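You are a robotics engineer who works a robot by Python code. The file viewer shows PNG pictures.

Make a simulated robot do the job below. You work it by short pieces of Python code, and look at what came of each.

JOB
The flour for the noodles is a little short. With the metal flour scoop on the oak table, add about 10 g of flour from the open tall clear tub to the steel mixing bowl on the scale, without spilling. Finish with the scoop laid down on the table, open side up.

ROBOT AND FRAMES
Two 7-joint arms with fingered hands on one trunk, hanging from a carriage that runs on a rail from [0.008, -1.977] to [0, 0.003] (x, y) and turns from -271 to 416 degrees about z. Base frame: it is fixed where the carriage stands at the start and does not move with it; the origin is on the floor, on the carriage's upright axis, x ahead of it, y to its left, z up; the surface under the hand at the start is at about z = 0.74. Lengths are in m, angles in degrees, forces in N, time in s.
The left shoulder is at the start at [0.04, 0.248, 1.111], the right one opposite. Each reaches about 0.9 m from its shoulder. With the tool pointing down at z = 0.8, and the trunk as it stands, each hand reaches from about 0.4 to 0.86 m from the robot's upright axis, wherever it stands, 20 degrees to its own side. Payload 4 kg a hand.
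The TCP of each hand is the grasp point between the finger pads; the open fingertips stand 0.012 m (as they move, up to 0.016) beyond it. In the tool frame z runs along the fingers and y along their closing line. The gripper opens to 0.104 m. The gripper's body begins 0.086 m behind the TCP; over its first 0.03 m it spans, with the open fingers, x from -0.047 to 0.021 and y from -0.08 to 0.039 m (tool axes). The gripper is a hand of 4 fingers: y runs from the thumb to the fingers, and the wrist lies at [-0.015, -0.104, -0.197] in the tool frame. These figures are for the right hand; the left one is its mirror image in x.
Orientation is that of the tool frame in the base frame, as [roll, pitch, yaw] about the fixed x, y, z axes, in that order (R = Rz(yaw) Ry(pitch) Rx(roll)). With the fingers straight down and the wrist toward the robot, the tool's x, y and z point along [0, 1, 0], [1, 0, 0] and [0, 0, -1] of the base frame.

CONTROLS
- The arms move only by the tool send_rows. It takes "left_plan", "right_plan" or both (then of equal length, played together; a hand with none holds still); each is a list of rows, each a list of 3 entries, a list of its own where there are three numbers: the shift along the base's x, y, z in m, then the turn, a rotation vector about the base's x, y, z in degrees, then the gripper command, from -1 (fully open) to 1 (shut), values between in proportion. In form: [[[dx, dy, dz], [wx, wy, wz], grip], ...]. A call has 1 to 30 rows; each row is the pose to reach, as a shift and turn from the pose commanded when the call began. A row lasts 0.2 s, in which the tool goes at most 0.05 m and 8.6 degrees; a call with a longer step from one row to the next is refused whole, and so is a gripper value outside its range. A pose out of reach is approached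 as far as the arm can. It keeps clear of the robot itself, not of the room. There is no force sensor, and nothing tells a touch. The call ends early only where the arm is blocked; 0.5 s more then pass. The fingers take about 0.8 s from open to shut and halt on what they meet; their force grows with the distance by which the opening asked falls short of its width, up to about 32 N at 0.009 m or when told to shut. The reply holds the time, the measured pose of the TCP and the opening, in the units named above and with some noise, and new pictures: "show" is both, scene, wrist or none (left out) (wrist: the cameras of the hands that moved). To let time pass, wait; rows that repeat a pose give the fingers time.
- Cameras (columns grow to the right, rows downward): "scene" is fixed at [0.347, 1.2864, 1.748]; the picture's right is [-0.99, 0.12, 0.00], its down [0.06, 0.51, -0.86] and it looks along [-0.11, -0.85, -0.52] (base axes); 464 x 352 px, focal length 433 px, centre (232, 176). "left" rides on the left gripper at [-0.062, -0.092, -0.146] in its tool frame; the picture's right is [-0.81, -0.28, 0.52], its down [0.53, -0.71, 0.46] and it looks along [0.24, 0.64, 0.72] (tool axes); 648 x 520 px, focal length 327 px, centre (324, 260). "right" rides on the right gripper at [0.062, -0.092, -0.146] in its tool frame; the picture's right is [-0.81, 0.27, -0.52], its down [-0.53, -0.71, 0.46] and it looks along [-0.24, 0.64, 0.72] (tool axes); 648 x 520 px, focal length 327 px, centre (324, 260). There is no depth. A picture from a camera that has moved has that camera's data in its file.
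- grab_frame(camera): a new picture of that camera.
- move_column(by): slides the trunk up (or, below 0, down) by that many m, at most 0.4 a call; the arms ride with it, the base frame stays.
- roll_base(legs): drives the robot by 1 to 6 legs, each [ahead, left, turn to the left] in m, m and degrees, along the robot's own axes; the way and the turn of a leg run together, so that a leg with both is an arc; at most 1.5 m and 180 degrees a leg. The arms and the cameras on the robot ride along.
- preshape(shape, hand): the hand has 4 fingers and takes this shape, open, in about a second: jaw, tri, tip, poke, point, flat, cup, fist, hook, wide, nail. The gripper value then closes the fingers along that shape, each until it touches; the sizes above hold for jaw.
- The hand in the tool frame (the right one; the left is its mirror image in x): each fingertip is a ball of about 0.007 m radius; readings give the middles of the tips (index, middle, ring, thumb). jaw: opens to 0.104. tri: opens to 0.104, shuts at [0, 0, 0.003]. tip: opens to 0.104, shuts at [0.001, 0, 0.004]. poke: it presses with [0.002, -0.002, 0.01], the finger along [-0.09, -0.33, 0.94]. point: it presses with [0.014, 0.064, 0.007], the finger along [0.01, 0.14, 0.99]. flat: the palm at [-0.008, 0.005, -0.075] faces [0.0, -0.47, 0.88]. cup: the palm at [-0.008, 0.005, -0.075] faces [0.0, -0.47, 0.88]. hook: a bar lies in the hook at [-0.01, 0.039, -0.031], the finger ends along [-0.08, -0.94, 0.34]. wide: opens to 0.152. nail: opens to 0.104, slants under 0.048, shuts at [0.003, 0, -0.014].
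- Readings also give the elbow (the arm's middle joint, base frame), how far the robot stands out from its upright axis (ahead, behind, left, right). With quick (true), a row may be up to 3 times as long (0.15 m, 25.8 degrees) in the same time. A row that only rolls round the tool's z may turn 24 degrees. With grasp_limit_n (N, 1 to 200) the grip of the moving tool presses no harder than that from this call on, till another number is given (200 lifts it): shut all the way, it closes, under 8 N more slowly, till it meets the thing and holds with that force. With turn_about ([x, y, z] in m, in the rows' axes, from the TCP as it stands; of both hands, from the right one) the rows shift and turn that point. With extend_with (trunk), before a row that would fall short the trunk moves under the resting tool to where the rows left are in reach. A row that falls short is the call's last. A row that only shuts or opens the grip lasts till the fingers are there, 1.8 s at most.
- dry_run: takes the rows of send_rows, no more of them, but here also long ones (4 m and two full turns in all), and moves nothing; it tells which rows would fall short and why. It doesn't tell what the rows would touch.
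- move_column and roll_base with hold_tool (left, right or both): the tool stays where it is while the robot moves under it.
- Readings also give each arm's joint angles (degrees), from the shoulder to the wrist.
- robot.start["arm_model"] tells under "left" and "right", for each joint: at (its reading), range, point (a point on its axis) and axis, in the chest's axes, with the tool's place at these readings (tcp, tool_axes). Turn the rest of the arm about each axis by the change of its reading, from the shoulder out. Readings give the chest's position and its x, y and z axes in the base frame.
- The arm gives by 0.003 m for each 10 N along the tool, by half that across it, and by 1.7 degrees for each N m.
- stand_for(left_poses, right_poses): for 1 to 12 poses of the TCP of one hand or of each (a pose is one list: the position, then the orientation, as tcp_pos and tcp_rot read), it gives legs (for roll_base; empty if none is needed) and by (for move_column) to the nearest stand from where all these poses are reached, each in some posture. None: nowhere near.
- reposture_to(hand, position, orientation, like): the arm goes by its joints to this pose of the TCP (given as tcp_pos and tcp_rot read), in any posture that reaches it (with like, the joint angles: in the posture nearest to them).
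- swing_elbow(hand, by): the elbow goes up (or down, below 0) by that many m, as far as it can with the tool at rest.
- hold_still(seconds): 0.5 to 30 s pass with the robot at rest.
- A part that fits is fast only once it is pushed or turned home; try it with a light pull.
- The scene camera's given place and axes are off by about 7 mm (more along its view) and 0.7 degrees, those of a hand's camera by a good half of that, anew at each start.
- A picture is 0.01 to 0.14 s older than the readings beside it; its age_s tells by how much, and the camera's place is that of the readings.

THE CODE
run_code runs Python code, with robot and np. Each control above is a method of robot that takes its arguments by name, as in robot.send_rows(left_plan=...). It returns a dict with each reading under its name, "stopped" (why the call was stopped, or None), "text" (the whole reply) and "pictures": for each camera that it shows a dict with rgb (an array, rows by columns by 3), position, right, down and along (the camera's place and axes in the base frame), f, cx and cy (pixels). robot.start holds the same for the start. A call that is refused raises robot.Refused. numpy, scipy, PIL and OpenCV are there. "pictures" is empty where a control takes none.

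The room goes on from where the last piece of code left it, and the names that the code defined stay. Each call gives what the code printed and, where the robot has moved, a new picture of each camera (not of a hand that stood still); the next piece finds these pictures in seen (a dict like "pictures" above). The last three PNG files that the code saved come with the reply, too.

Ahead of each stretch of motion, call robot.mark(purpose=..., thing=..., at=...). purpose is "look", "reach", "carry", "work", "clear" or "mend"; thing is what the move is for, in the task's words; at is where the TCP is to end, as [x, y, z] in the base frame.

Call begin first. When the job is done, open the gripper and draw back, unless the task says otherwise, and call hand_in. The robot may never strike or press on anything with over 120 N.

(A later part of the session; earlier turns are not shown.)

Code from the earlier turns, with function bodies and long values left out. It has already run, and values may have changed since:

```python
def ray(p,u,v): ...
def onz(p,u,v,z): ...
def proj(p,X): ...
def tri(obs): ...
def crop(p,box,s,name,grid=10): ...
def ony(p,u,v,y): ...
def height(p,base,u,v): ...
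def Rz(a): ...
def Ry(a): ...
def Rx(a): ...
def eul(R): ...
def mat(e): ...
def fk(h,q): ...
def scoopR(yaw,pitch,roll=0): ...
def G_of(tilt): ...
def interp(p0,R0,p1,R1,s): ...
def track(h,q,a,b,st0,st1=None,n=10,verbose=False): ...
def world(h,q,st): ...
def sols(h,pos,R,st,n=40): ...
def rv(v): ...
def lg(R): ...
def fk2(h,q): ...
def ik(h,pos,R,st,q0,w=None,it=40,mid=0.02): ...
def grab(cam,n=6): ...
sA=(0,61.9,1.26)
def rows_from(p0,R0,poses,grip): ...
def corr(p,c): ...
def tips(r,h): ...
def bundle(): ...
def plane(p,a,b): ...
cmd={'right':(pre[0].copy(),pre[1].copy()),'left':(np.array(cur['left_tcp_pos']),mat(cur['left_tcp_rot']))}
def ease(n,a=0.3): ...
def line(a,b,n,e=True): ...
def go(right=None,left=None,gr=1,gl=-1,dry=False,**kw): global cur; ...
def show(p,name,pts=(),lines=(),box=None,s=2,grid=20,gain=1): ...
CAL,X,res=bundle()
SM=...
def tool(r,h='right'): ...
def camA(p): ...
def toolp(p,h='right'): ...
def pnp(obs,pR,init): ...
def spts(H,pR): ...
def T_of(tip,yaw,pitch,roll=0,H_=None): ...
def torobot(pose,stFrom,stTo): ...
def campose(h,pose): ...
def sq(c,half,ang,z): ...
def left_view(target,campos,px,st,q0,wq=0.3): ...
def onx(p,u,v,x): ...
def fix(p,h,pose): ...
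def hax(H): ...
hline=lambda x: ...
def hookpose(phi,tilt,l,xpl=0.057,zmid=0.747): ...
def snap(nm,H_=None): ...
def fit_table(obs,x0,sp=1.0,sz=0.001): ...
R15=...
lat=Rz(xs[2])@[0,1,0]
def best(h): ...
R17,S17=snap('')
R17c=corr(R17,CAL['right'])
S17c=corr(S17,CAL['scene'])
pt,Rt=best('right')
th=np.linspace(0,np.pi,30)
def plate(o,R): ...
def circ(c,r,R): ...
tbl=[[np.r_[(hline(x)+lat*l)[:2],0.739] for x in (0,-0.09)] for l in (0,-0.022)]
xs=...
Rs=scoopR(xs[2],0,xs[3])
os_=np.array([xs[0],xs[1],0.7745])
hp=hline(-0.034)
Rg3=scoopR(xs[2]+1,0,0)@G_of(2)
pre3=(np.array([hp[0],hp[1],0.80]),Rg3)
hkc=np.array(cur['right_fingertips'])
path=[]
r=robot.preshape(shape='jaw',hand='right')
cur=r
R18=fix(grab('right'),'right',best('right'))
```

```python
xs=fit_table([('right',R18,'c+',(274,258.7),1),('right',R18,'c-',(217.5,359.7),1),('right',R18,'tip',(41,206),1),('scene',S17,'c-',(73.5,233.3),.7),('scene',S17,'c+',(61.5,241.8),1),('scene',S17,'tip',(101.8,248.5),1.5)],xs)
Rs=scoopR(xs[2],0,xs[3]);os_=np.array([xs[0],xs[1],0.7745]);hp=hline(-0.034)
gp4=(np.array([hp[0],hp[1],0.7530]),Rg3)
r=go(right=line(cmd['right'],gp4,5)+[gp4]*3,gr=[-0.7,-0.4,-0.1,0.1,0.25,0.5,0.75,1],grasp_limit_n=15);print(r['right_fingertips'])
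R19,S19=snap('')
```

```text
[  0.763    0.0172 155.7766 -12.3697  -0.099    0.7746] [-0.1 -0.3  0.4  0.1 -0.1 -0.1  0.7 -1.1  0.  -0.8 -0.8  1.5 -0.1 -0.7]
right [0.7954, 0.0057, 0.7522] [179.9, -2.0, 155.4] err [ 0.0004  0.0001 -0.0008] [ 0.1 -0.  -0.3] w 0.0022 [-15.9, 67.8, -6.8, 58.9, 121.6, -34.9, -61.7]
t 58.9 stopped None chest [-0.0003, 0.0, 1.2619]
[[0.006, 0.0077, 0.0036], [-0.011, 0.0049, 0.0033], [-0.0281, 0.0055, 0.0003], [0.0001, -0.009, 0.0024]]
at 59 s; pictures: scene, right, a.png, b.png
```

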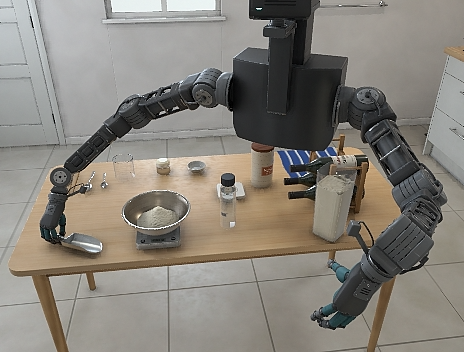

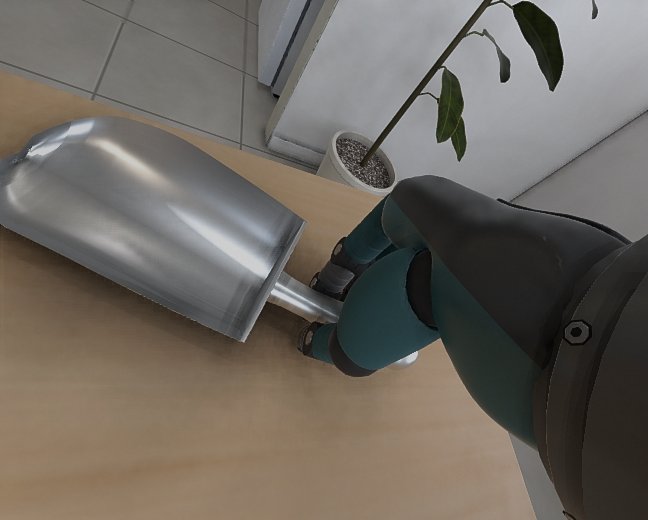

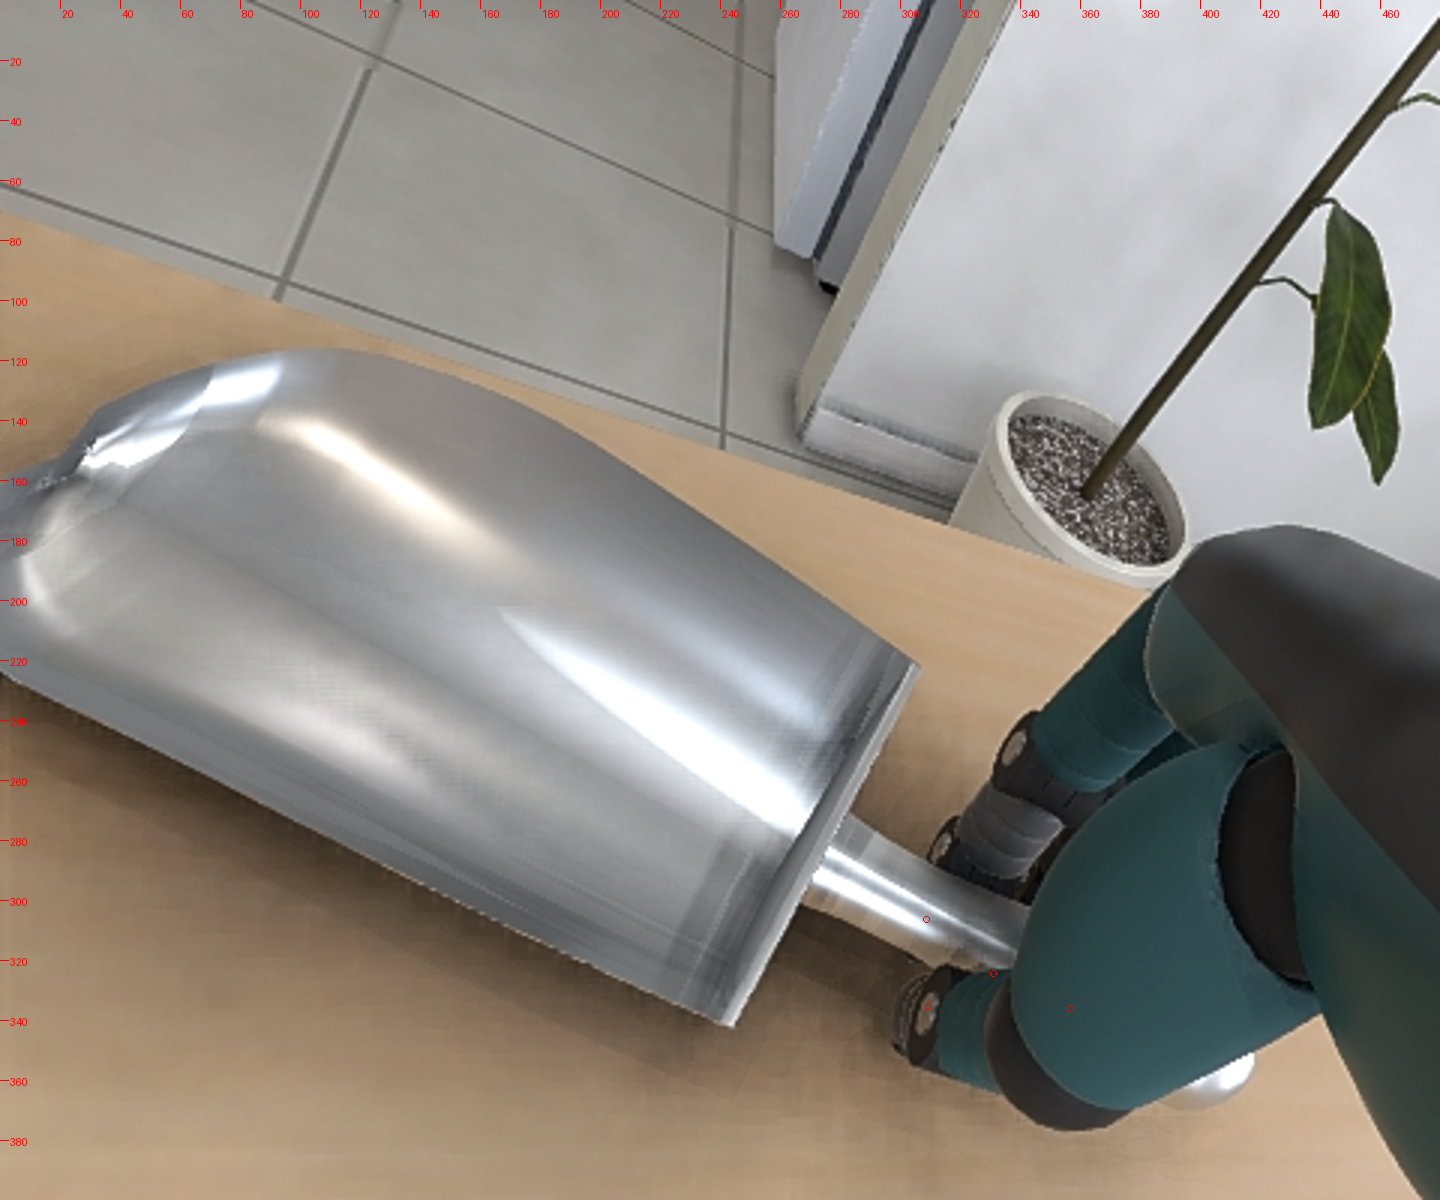

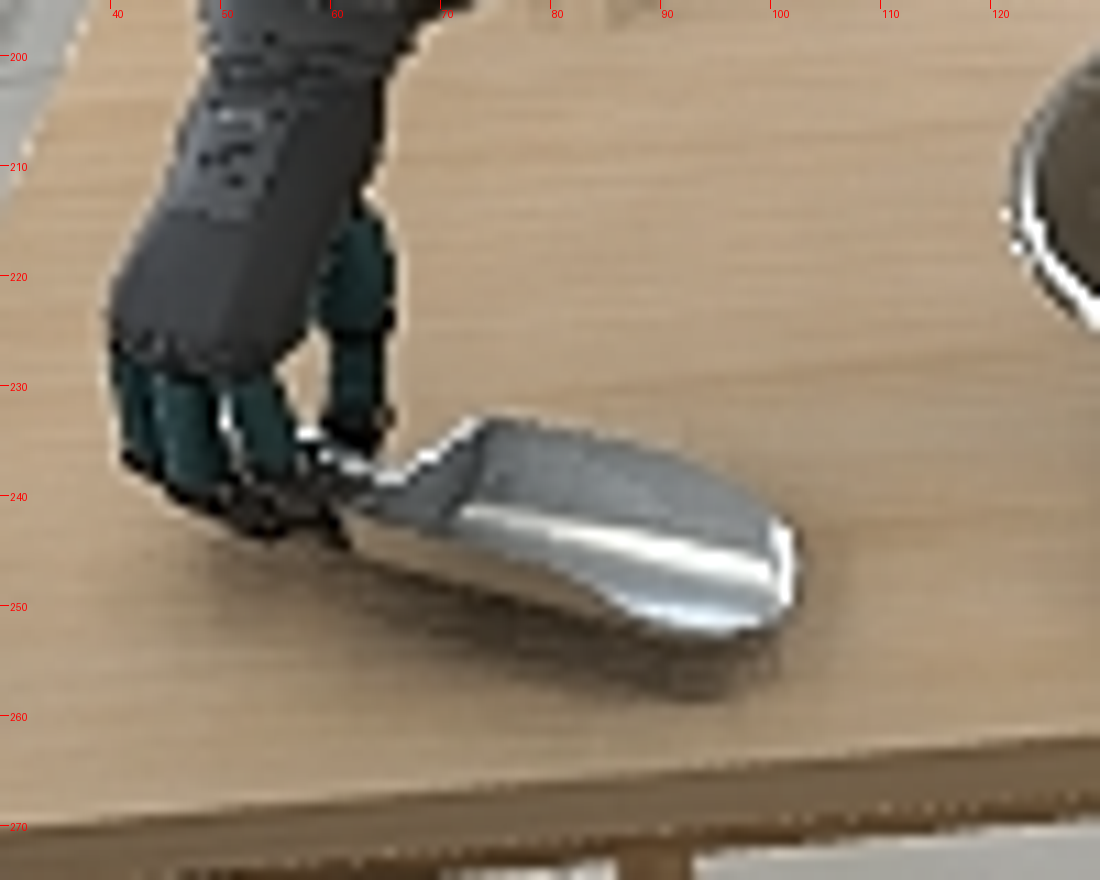

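```python
H=pnp([('right',R19,'c+',(306.3,221.5),.7),('right',R19,'c-',(244.5,341.7),.7),('right',R19,'tip',(22.5,151),1),('right',R19,'hend',(401,353),2)],R19,(np.array([0.034,0.0,-0.023]),np.diag([1,-1,-1.])@scoopR(0,2,-10)))
print(hax(H))
lat=Rz(xs[2])@[0,1,0]
gp5=(gp4[0]+lat*0.011+[0,0,-0.0015],scoopR(xs[2]+1,0,6)@G_of(1))
r=go(right=line(gp4,gp5,3),gr=1);print(r['right_fingertips'],tips(r,'right'))
R20,S20=snap('',H)
```

```text
res [ 1.5  0.4 -0.6 -0.6 -0.5  0.6 -0.8 -0.5  0.1 -0.3  0.  -0.1 -0.   0. ]
in tool [ 0.0355 -0.0032 -0.0229] rel eul [-11.235    2.4944  -0.1838] tip in tool [0.1641 0.0026 0.0102] world eul [-11.2786   0.4943 155.3526] tip [0.6467 0.0761 0.7482]
[array([ 0.0149, -0.0008, -0.0109]), array([ 0.005 , -0.001 , -0.0124]), array([-0.005 , -0.0012, -0.0138]), array([-0.0199, -0.0015, -0.0159])]
right [0.7923, -0.0041, 0.751] [-174.2, -1.0, 156.5] err [ 0.0018  0.0004 -0.0005] [ 0.2 -0.1 -0.2] w 0.0 [-13.7, 71.0, -12.3, 60.0, 116.8, -35.8, -55.3]
t 60.0 stopped None chest [-0.0003, 0.0, 1.262]
[[0.0056, 0.0048, 0.0024], [-0.0099, 0.0029, 0.0026], [-0.028, 0.002, -0.0014], [0.0005, -0.0038, 0.0014]] [[ 0.7889  0.0023  0.7482]
 [ 0.8024 -0.0056  0.7479]
 [ 0.8188 -0.0133  0.7517]
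 [ 0.7903 -0.0075  0.75  ]]
at 60 s; pictures: scene, right, a.png, b.png
```

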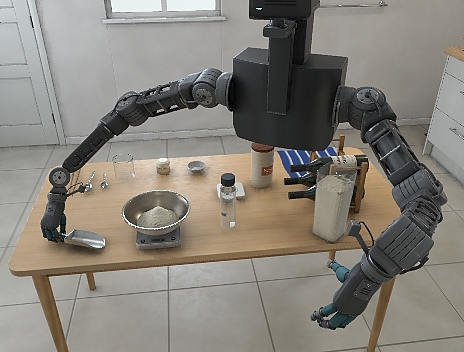

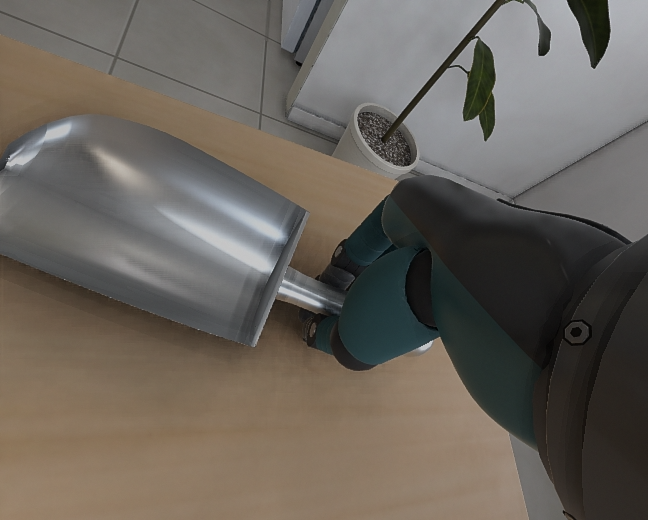

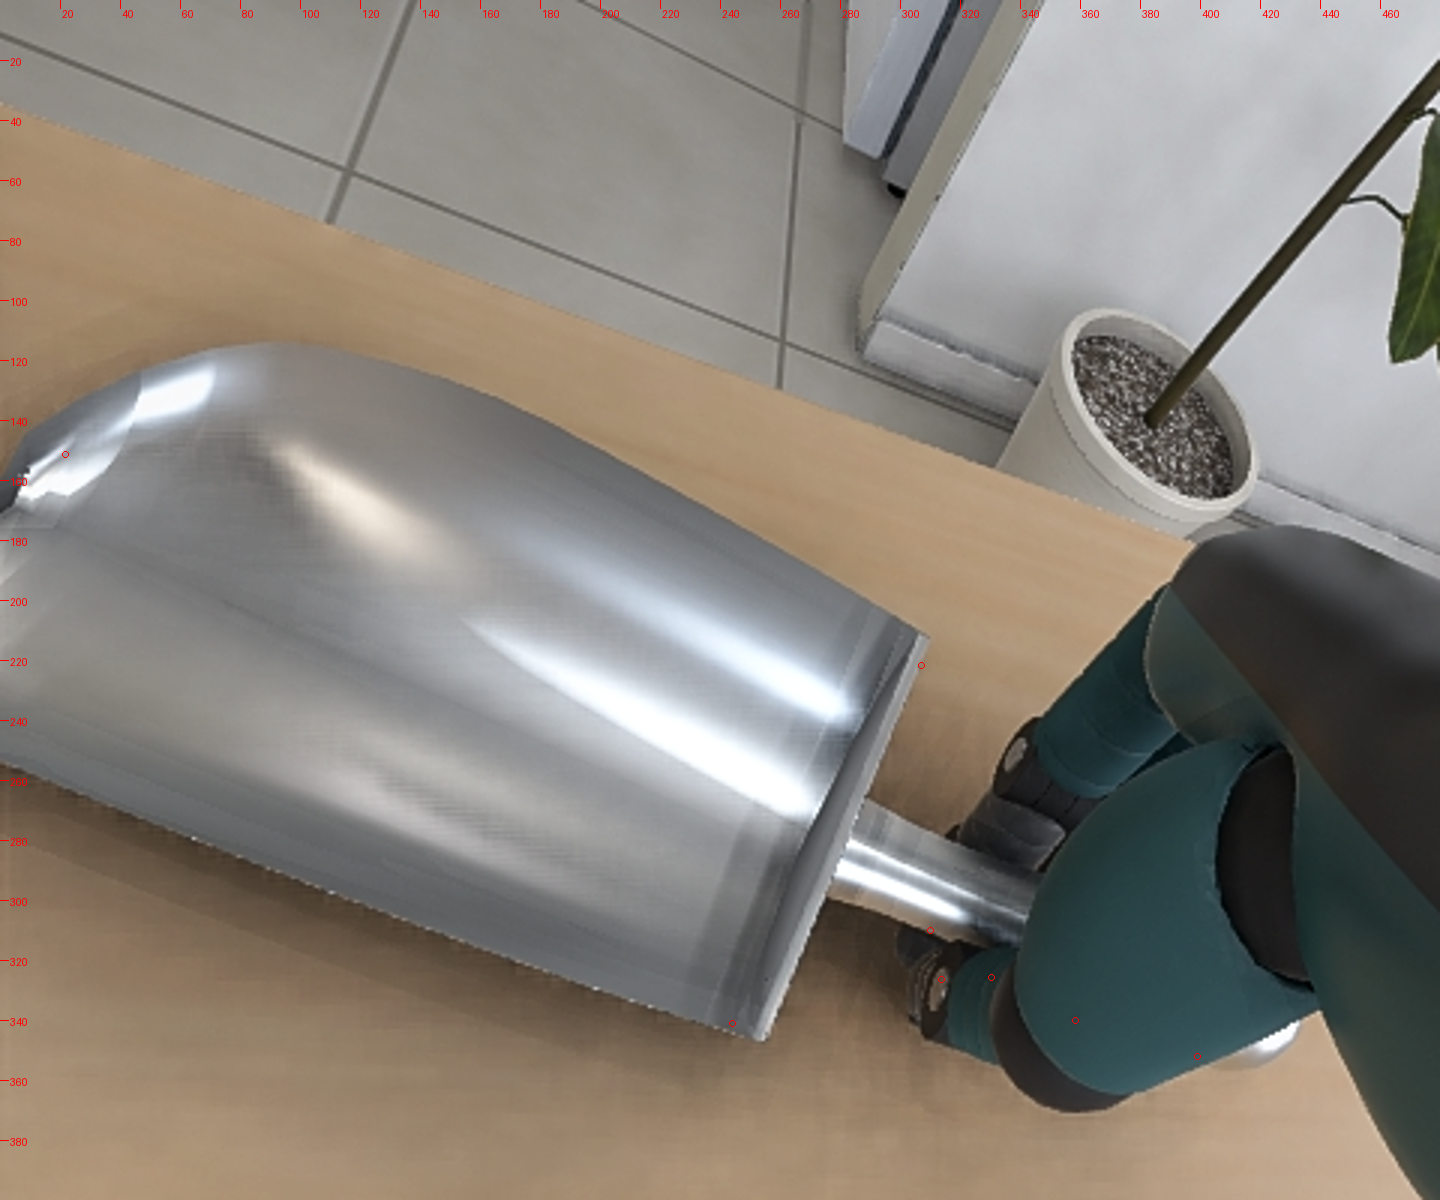

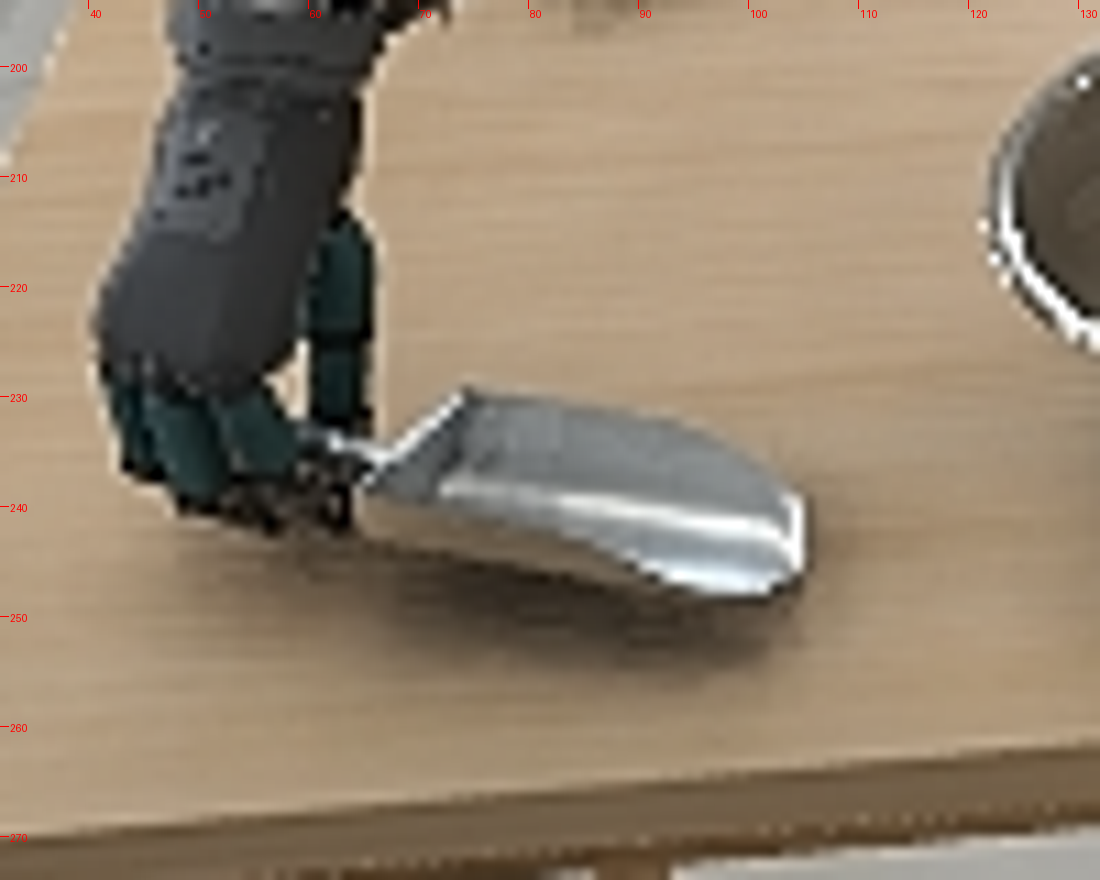

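```python
H=pnp([('right',R20,'c+',(309.5,212.3),.7),('right',R20,'c-',(255.5,346.5),.7),('right',R20,'tip',(0,160),1.5),('right',R20,'hend',(416,341),2),('scene',S20,'c-',(74.5,229.7),1),('scene',S20,'c+',(64.8,238),1),('scene',S20,'tip',(105,244),1.5)],R20,H)
print(hax(H))
```

```text
res [ 1.1  0.3 -0.6 -0.4 -0.5  0.8 -1.  -0.7 -0.2 -1.6 -0.8 -0.2 -0.6  1.  -0.1 -0.3 -0.8 -0.3 -0.1 -0.5]
in tool [ 0.0349 -0.006  -0.0308] rel eul [-14.4522   4.2464   4.8691] tip in tool [ 0.1627 -0.0098  0.0058] world eul [ -8.6525   2.7312 161.8598] tip [0.6379 0.0508 0.7493]
[array([ 0.0144, -0.0009, -0.0196]), array([ 0.0045, -0.0003, -0.0213]), array([-0.0054,  0.0003, -0.023 ]), array([-0.0202,  0.0011, -0.0256])]
at 60 s; pictures: none, as the robot has not moved
```

```python
try:
    r=robot.preshape(shape='fist',hand='right');cur=r;print(r['stopped'],r['right_shape'],r['right_fingertips'],r['right_gripper_width'],r['right_tcp_pos'],r['time'])
    R21,S21=snap('',H)
except robot.Refused as ex: print('refused',ex)
```

```text
None fist [[0.0041, -0.0048, -0.0574], [-0.0103, -0.0084, -0.0507], [-0.026, -0.0102, -0.0588], [0.0215, 0.0198, -0.0191]] 0.0 [0.7926, -0.0042, 0.751] 61.6
at 62 s; pictures: scene, a.png, b.png
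```

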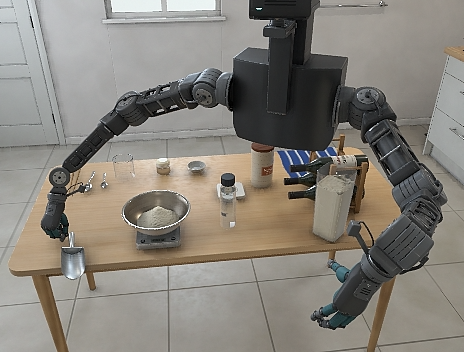

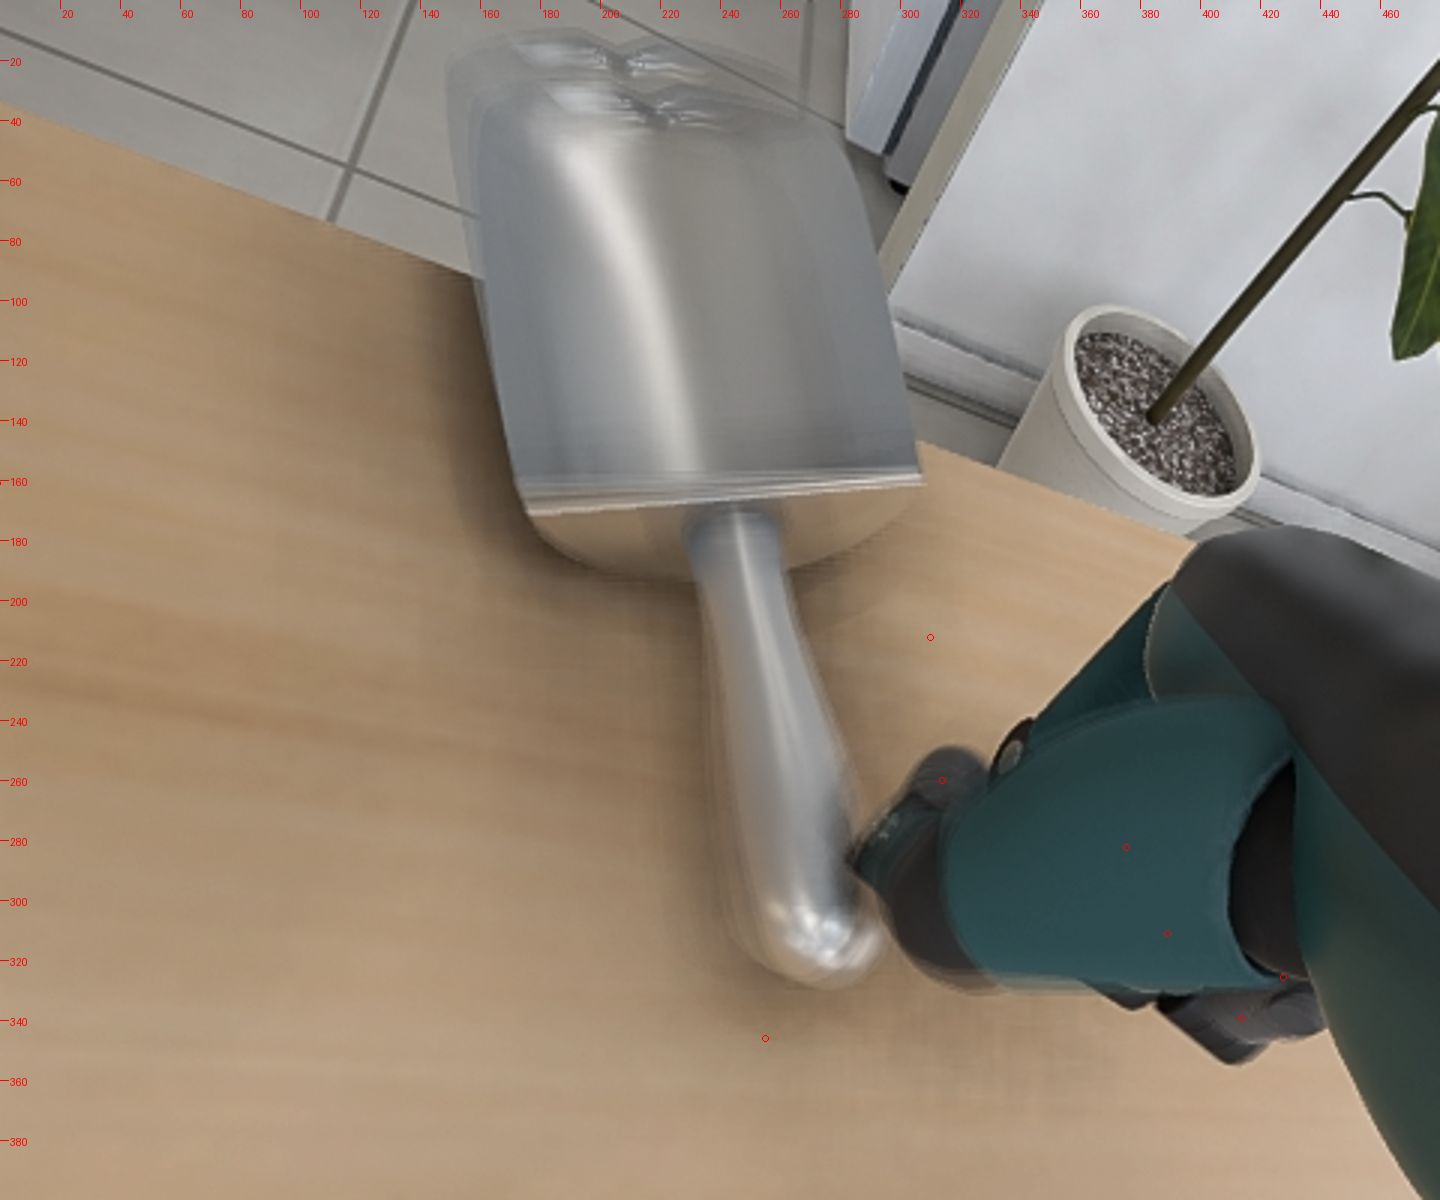

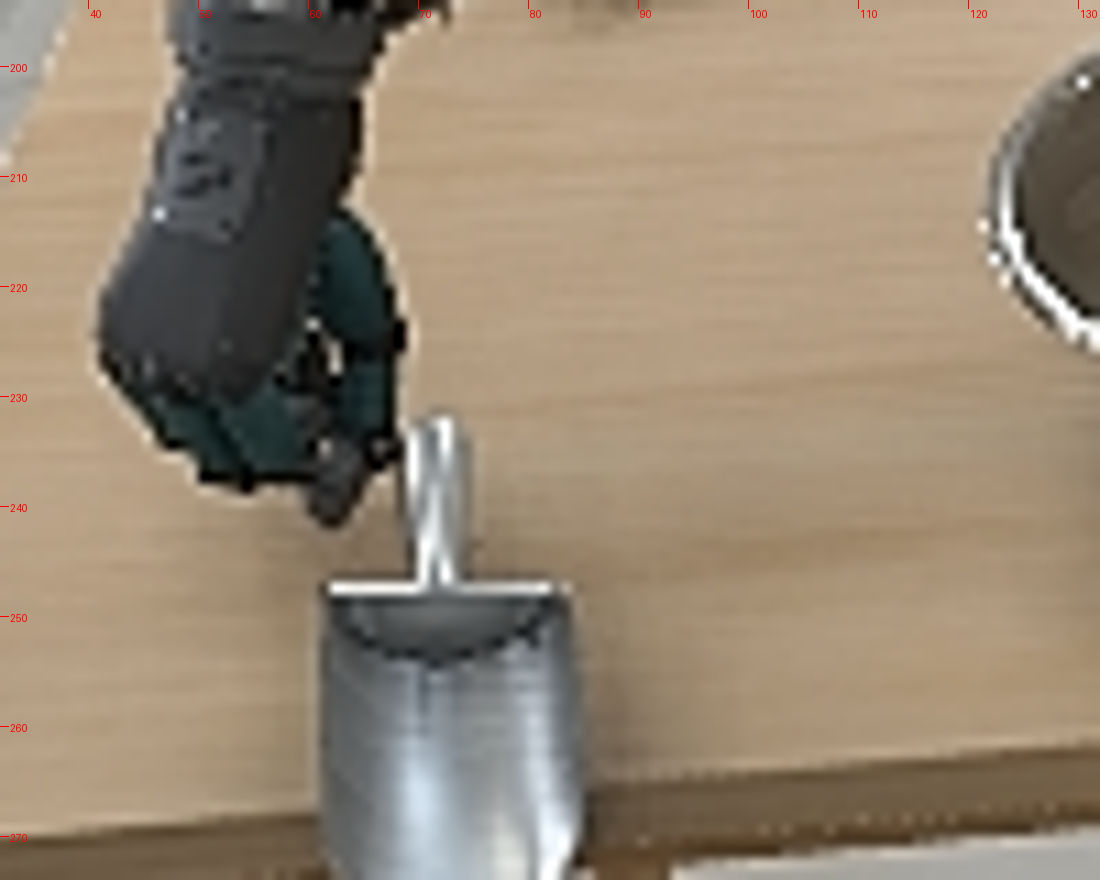

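```python
R22=fix(grab('right',3),'right',best('right'));S22=grab('scene',6)
show(corr(R22,CAL['right']),'a.png',box=(100,0,480,400),s=3,gain=1.3)
crop(S22,(30,200,130,300),10,'b.png',10)
```

```text
at 62 s; pictures: a.png, b.png
```

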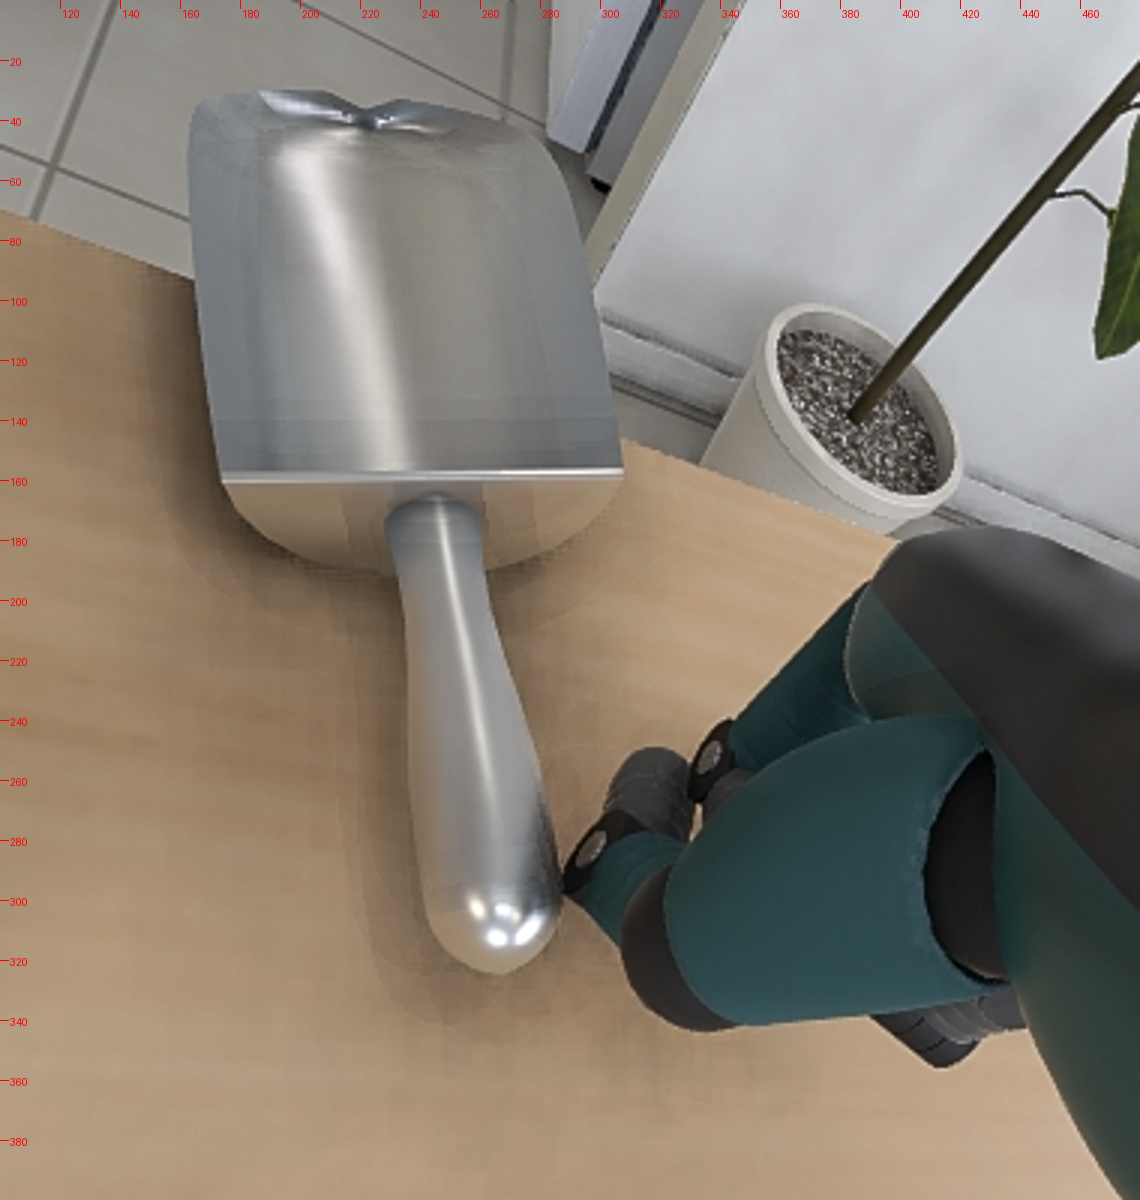

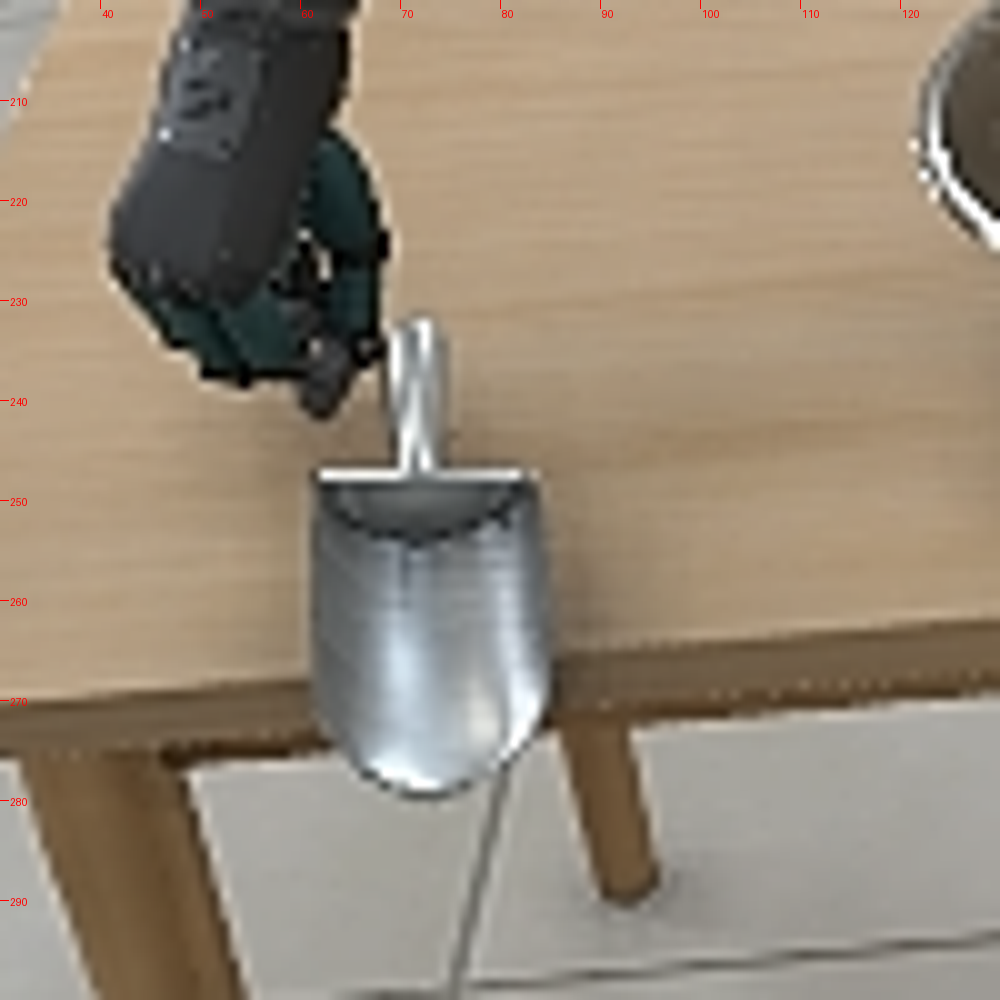

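```python
xs=fit_table([('right',R22,'c+',(307.5,157.5),.7),('right',R22,'c-',(174.3,160),.7),('right',R22,'tip',(221,36),1),('right',R22,'hend',(264,303),2),('scene',S22,'c-',(83.5,247.3),.7),('scene',S22,'c+',(61.5,247.3),.7),('scene',S22,'tip',(72.5,279.3),1),('scene',S22,'hend',(71.7,234.3),1)],[0.74,0.07,108,0,0,0.775],3,0.002)
Rs=scoopR(xs[2],xs[4],xs[3]);os_=np.array([xs[0],xs[1],xs[5]])
print({k:(os_+Rs@v).round(4) for k,v in SM.items()})
R22c=corr(R22,CAL['right']);print(onz(R22c,100,70,0.739),onz(R22c,163,92.5,0.739),onz(R22c,310,147,0.739),onz(R22c,395,178.5,0.739))
print('edge at x_s',(0.138-os_[1])/np.sin(np.radians(xs[2])))
pt,Rt=best('right');print({k:((os_+Rs@v-pt)@Rt).round(4) for k,v in SM.items()})
```

```text
[  0.7374   0.074  102.2416 -15.5122  -0.9533   0.7732] [-0.9 -0.3  0.4 -0.4  0.4  0.2  0.7  1.2 -0.4 -0.6  0.1 -0.6  0.5 -0.8 -0.2  0.6 -0.3 -1. ]
{'c+': array([0.7704, 0.081 , 0.7826]), 'c-': array([0.7044, 0.067 , 0.7639]), 'tip': array([0.7171, 0.2031, 0.7484]), 'hend': array([ 0.7563, -0.0039,  0.765 ])}
[0.6555 0.1356 0.739 ] [0.6895 0.1366 0.739 ] [0.7946 0.1374 0.739 ] [0.8802 0.1381 0.739 ]
edge at x_s 0.06544662976746236
{'c+': array([ 0.0538,  0.0664, -0.0376]), 'c-': array([ 0.1085,  0.0297, -0.014 ]), 'tip': array([ 0.1506,  0.1606, -0.0115]), 'hend': array([ 0.0328, -0.0149, -0.0117])}
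at 62 s; pictures: none, as the robot has not moved
```

```python
def Bpose(xs_,xt=0.034,h=0.0075,tilt=9,roll=None):
    Rs_=scoopR(xs_[2],0,xs_[3] if roll is None else roll);o_=np.array([xs_[0],xs_[1],0.7742])
    return o_+Rs_@[xt,0,-h],Rs_@G_of(tilt)
gB=Bpose(xs,roll=-12)
hov=(gB[0]+[0,0,0.075],gB[1])
c0=cmd['right'];lift=(c0[0]-c0[1][:,0]*0.008+[0,0,0.045],c0[1])
path=line(c0,lift,3,False)[:2]+[interp(*lift,*hov,s) for s in np.r_[0,ease(11,0.2)]]
path[0]=interp(*c0,*lift,0.2)
qr=np.array(cur['right_joint angles']);q=track('right',qr,c0,lift,sA,n=2);q=track('right',q,lift,hov,sA,verbose=True);q=track('right',q,hov,gB,sA,n=2)
print(gB[0],campose('right',gB)['position'])
go(right=path+[gB],gr=-1,dry=True)
```

```text
right [-27.  73.   4.  66. 112. -40. -50.] worst 0.0 elbow [ 0.51 -0.24  1.17] wrist [ 0.78 -0.09  1.  ] d 0.602
    [-34.  71.  13.  71. 104. -36. -39.] 0.0 0.0 [ 0.5  -0.25  1.16]
    [-37.  68.  18.  77.  94. -34. -26.] 0.0 0.0 [ 0.49 -0.26  1.15]
    [-38.  65.  22.  82.  81. -33. -12.] 0.0 0.0 [ 0.47 -0.27  1.14]
    [-37.  60.  24.  86.  68. -34.   0.] 0.0 0.0 [ 0.46 -0.28  1.12]
    [-34.  54.  26.  91.  56. -37.  11.] 0.0 0.0 [ 0.44 -0.28  1.1 ]
    [-31.  48.  27.  95.  45. -41.  19.] 0.0 0.0 [ 0.42 -0.27  1.07]
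    [-27.  42.  27.  98.  35. -45.  26.] 0.0 0.0 [ 0.4  -0.26  1.04]
    [-24.  36.  28. 101.  25. -48.  31.] 0.0 0.0 [ 0.38 -0.25  1.02]
    [-21.  31.  28. 104.  17. -51.  37.] 0.0 0.0 [ 0.36 -0.23  1.  ]
    [-18.  26.  27. 106.   8. -54.  42.] 0.0 0.0 [ 0.35 -0.21  0.98]
right [-18.  26.  27. 106.   8. -54.  42.] worst 0.0 elbow [ 0.35 -0.21  0.98] wrist [0.6  0.03 1.01] d 0.458
right [-16.  23.  24.  95.   4. -43.  42.] worst 0.0 elbow [ 0.33 -0.19  0.97] wrist [0.6  0.03 0.93] d 0.503
[0.7317 0.1076 0.7669] [0.6015 0.1175 0.903 ]
every row is in reach
right fingertips at the last pose, as now bent (base frame): [[0.716, 0.1, 0.823], [0.718, 0.085, 0.819], [0.719, 0.069, 0.822], [0.742, 0.127, 0.793]]
at 62 s; pictures: scene
```

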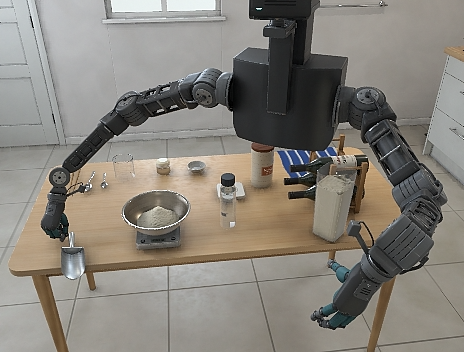

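```python
def steps(h,path):
    pp=[cmd[h]]+list(path)
    return max(np.linalg.norm(b[0]-a[0]) for a,b in zip(pp,pp[1:])),max(np.degrees(np.linalg.norm(lg(b[1]@a[1].T))) for a,b in zip(pp,pp[1:]))
print(steps('right',path))
robot.mark(purpose="mend",thing="metal flour scoop, grip across its rear walls",at=gB[0].tolist())
r=go(right=path,gr=-1);print(r['right_elbow'])
r=robot.preshape(shape='jaw',hand='right');cur=r;print(r['stopped'],r['right_fingertips'])
R23=fix(grab('right'),'right',best('right'));S23=grab('scene')
show(corr(R23,CAL['right']),'a.png',pts=[os_+Rs@v for v in SM.values()],box=(100,180,460,500),s=3)
crop(S23,(30,170,200,300),7,'b.png',10)
```

```text
(np.float64(0.021265376354210837), np.float64(6.513998459276158))
right [0.7297, 0.1072, 0.8413] [167.9, -8.9, 103.9] err [-0.002  -0.0004 -0.0006] [ 0.1  0.1 -0.2] w 0.0 [-28.8, 47.9, 17.3, 106.0, 9.7, -50.7, 69.3]
t 65.5 stopped None chest [0.0014, 0.0002, 1.2582]
[0.4202, -0.2624, 1.0613]
None [[0.0062, 0.0553, 0.0041], [-0.0118, 0.0546, 0.0053], [-0.0272, 0.0503, 0.0017], [0.0033, -0.0571, 0.0025]]
at 66 s; pictures: scene, right, a.png, b.png
```

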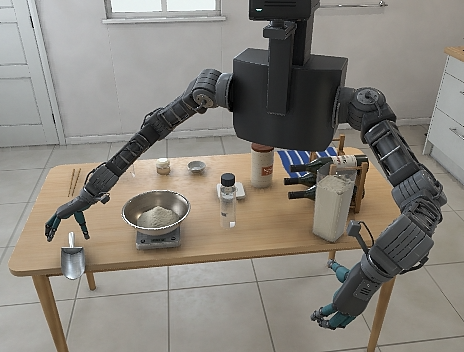

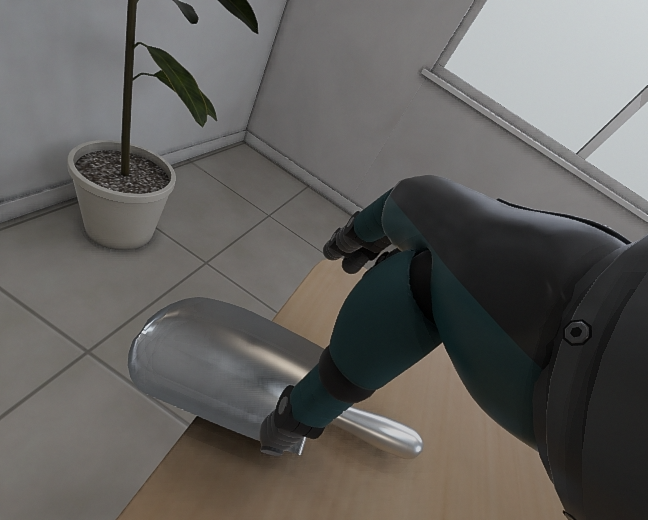

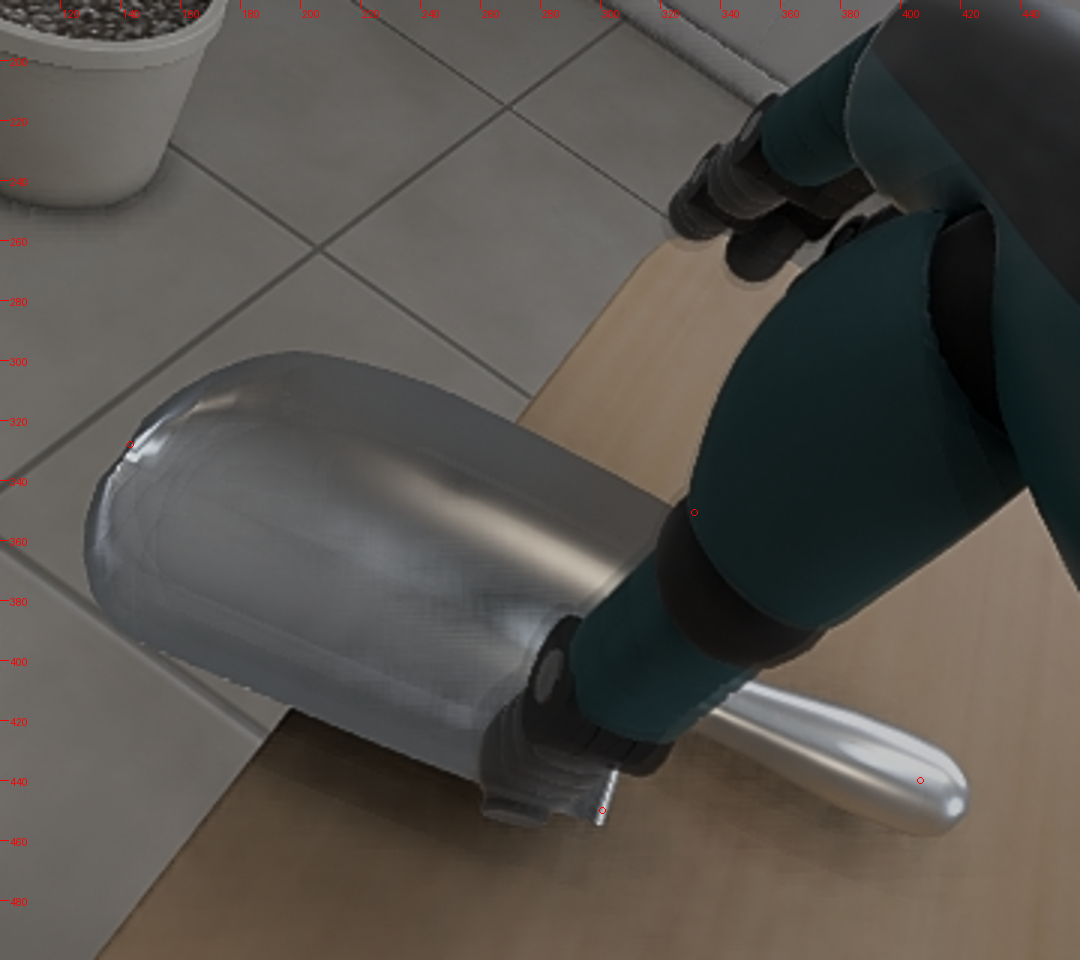

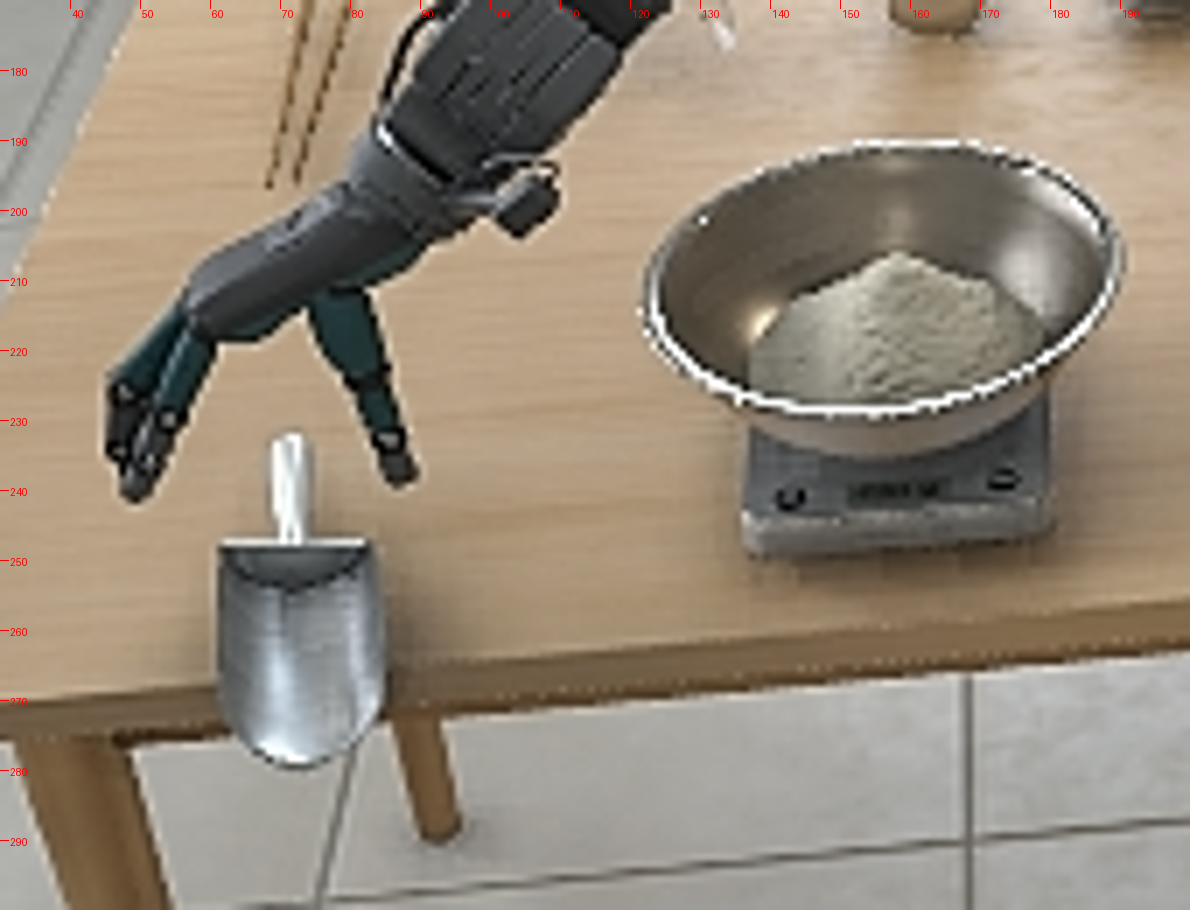

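```python
xs=fit_table([('right',R22,'c+',(307.5,157.5),1.5),('right',R22,'c-',(174.3,160),1.5),('right',R22,'tip',(221,36),1.5),('right',R23,'c-',(300,454.5),1),('right',R23,'tip',(142,330),1.5),('right',R23,'hend',(409,444),1.5),('scene',S22,'c-',(83.5,247.3),.7),('scene',S22,'c+',(61.5,247.3),.7),('scene',S22,'tip',(72.5,279.3),1),('scene',S22,'hend',(71.7,234.3),1)],xs,1,0.001)
Rs=scoopR(xs[2],xs[4],xs[3]);os_=np.array([xs[0],xs[1],xs[5]])
gB=Bpose(xs,xt=0.035,h=0.008,tilt=8,roll=-13);print(gB[0])
r=go(right=line(cmd['right'],gB,6),gr=[-1,-1,-0.95,-0.85,-0.75,-0.7],grasp_limit_n=16);print(r['right_fingertips'],r['right_elbow'],(tips(r,'right')-os_)@Rs,sep='\n')
R24,S24=snap('')
```

```text
[  0.736    0.0732 101.9984 -16.2915  -0.5807   0.7738] [-1.5 -0.6 -1.8 -0.1 -0.3  0.6  0.8 -1.9  1.2 -0.5 -0.5 -1.   0.2 -0.9  0.7 -1.2  0.7 -0.9  0.3  0.2 -0.6 -1.5]
[0.7305 0.1079 0.7664]
right [0.7298, 0.108, 0.7673] [166.6, -7.8, 103.8] err [-0.0007  0.0001  0.0009] [ 0.1 -0.3 -0. ] w 0.0924 [-22.3, 41.1, 9.6, 95.3, -1.4, -43.3, 71.5]
t 68.2 stopped None chest [0.0001, 0.0004, 1.2602]
[[0.0067, 0.0485, 0.0049], [-0.0106, 0.0527, 0.0043], [-0.0272, 0.0515, 0.0015], [-0.0006, -0.0457, 0.0051]]
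[0.3986, -0.2429, 1.0251]
[[ 0.0426 -0.0474 -0.0134]
 [ 0.0253 -0.0515 -0.0153]
 [ 0.0085 -0.0504 -0.0146]
 [ 0.0352  0.0467 -0.0096]]
at 68 s; pictures: scene, right, a.png, b.png
```

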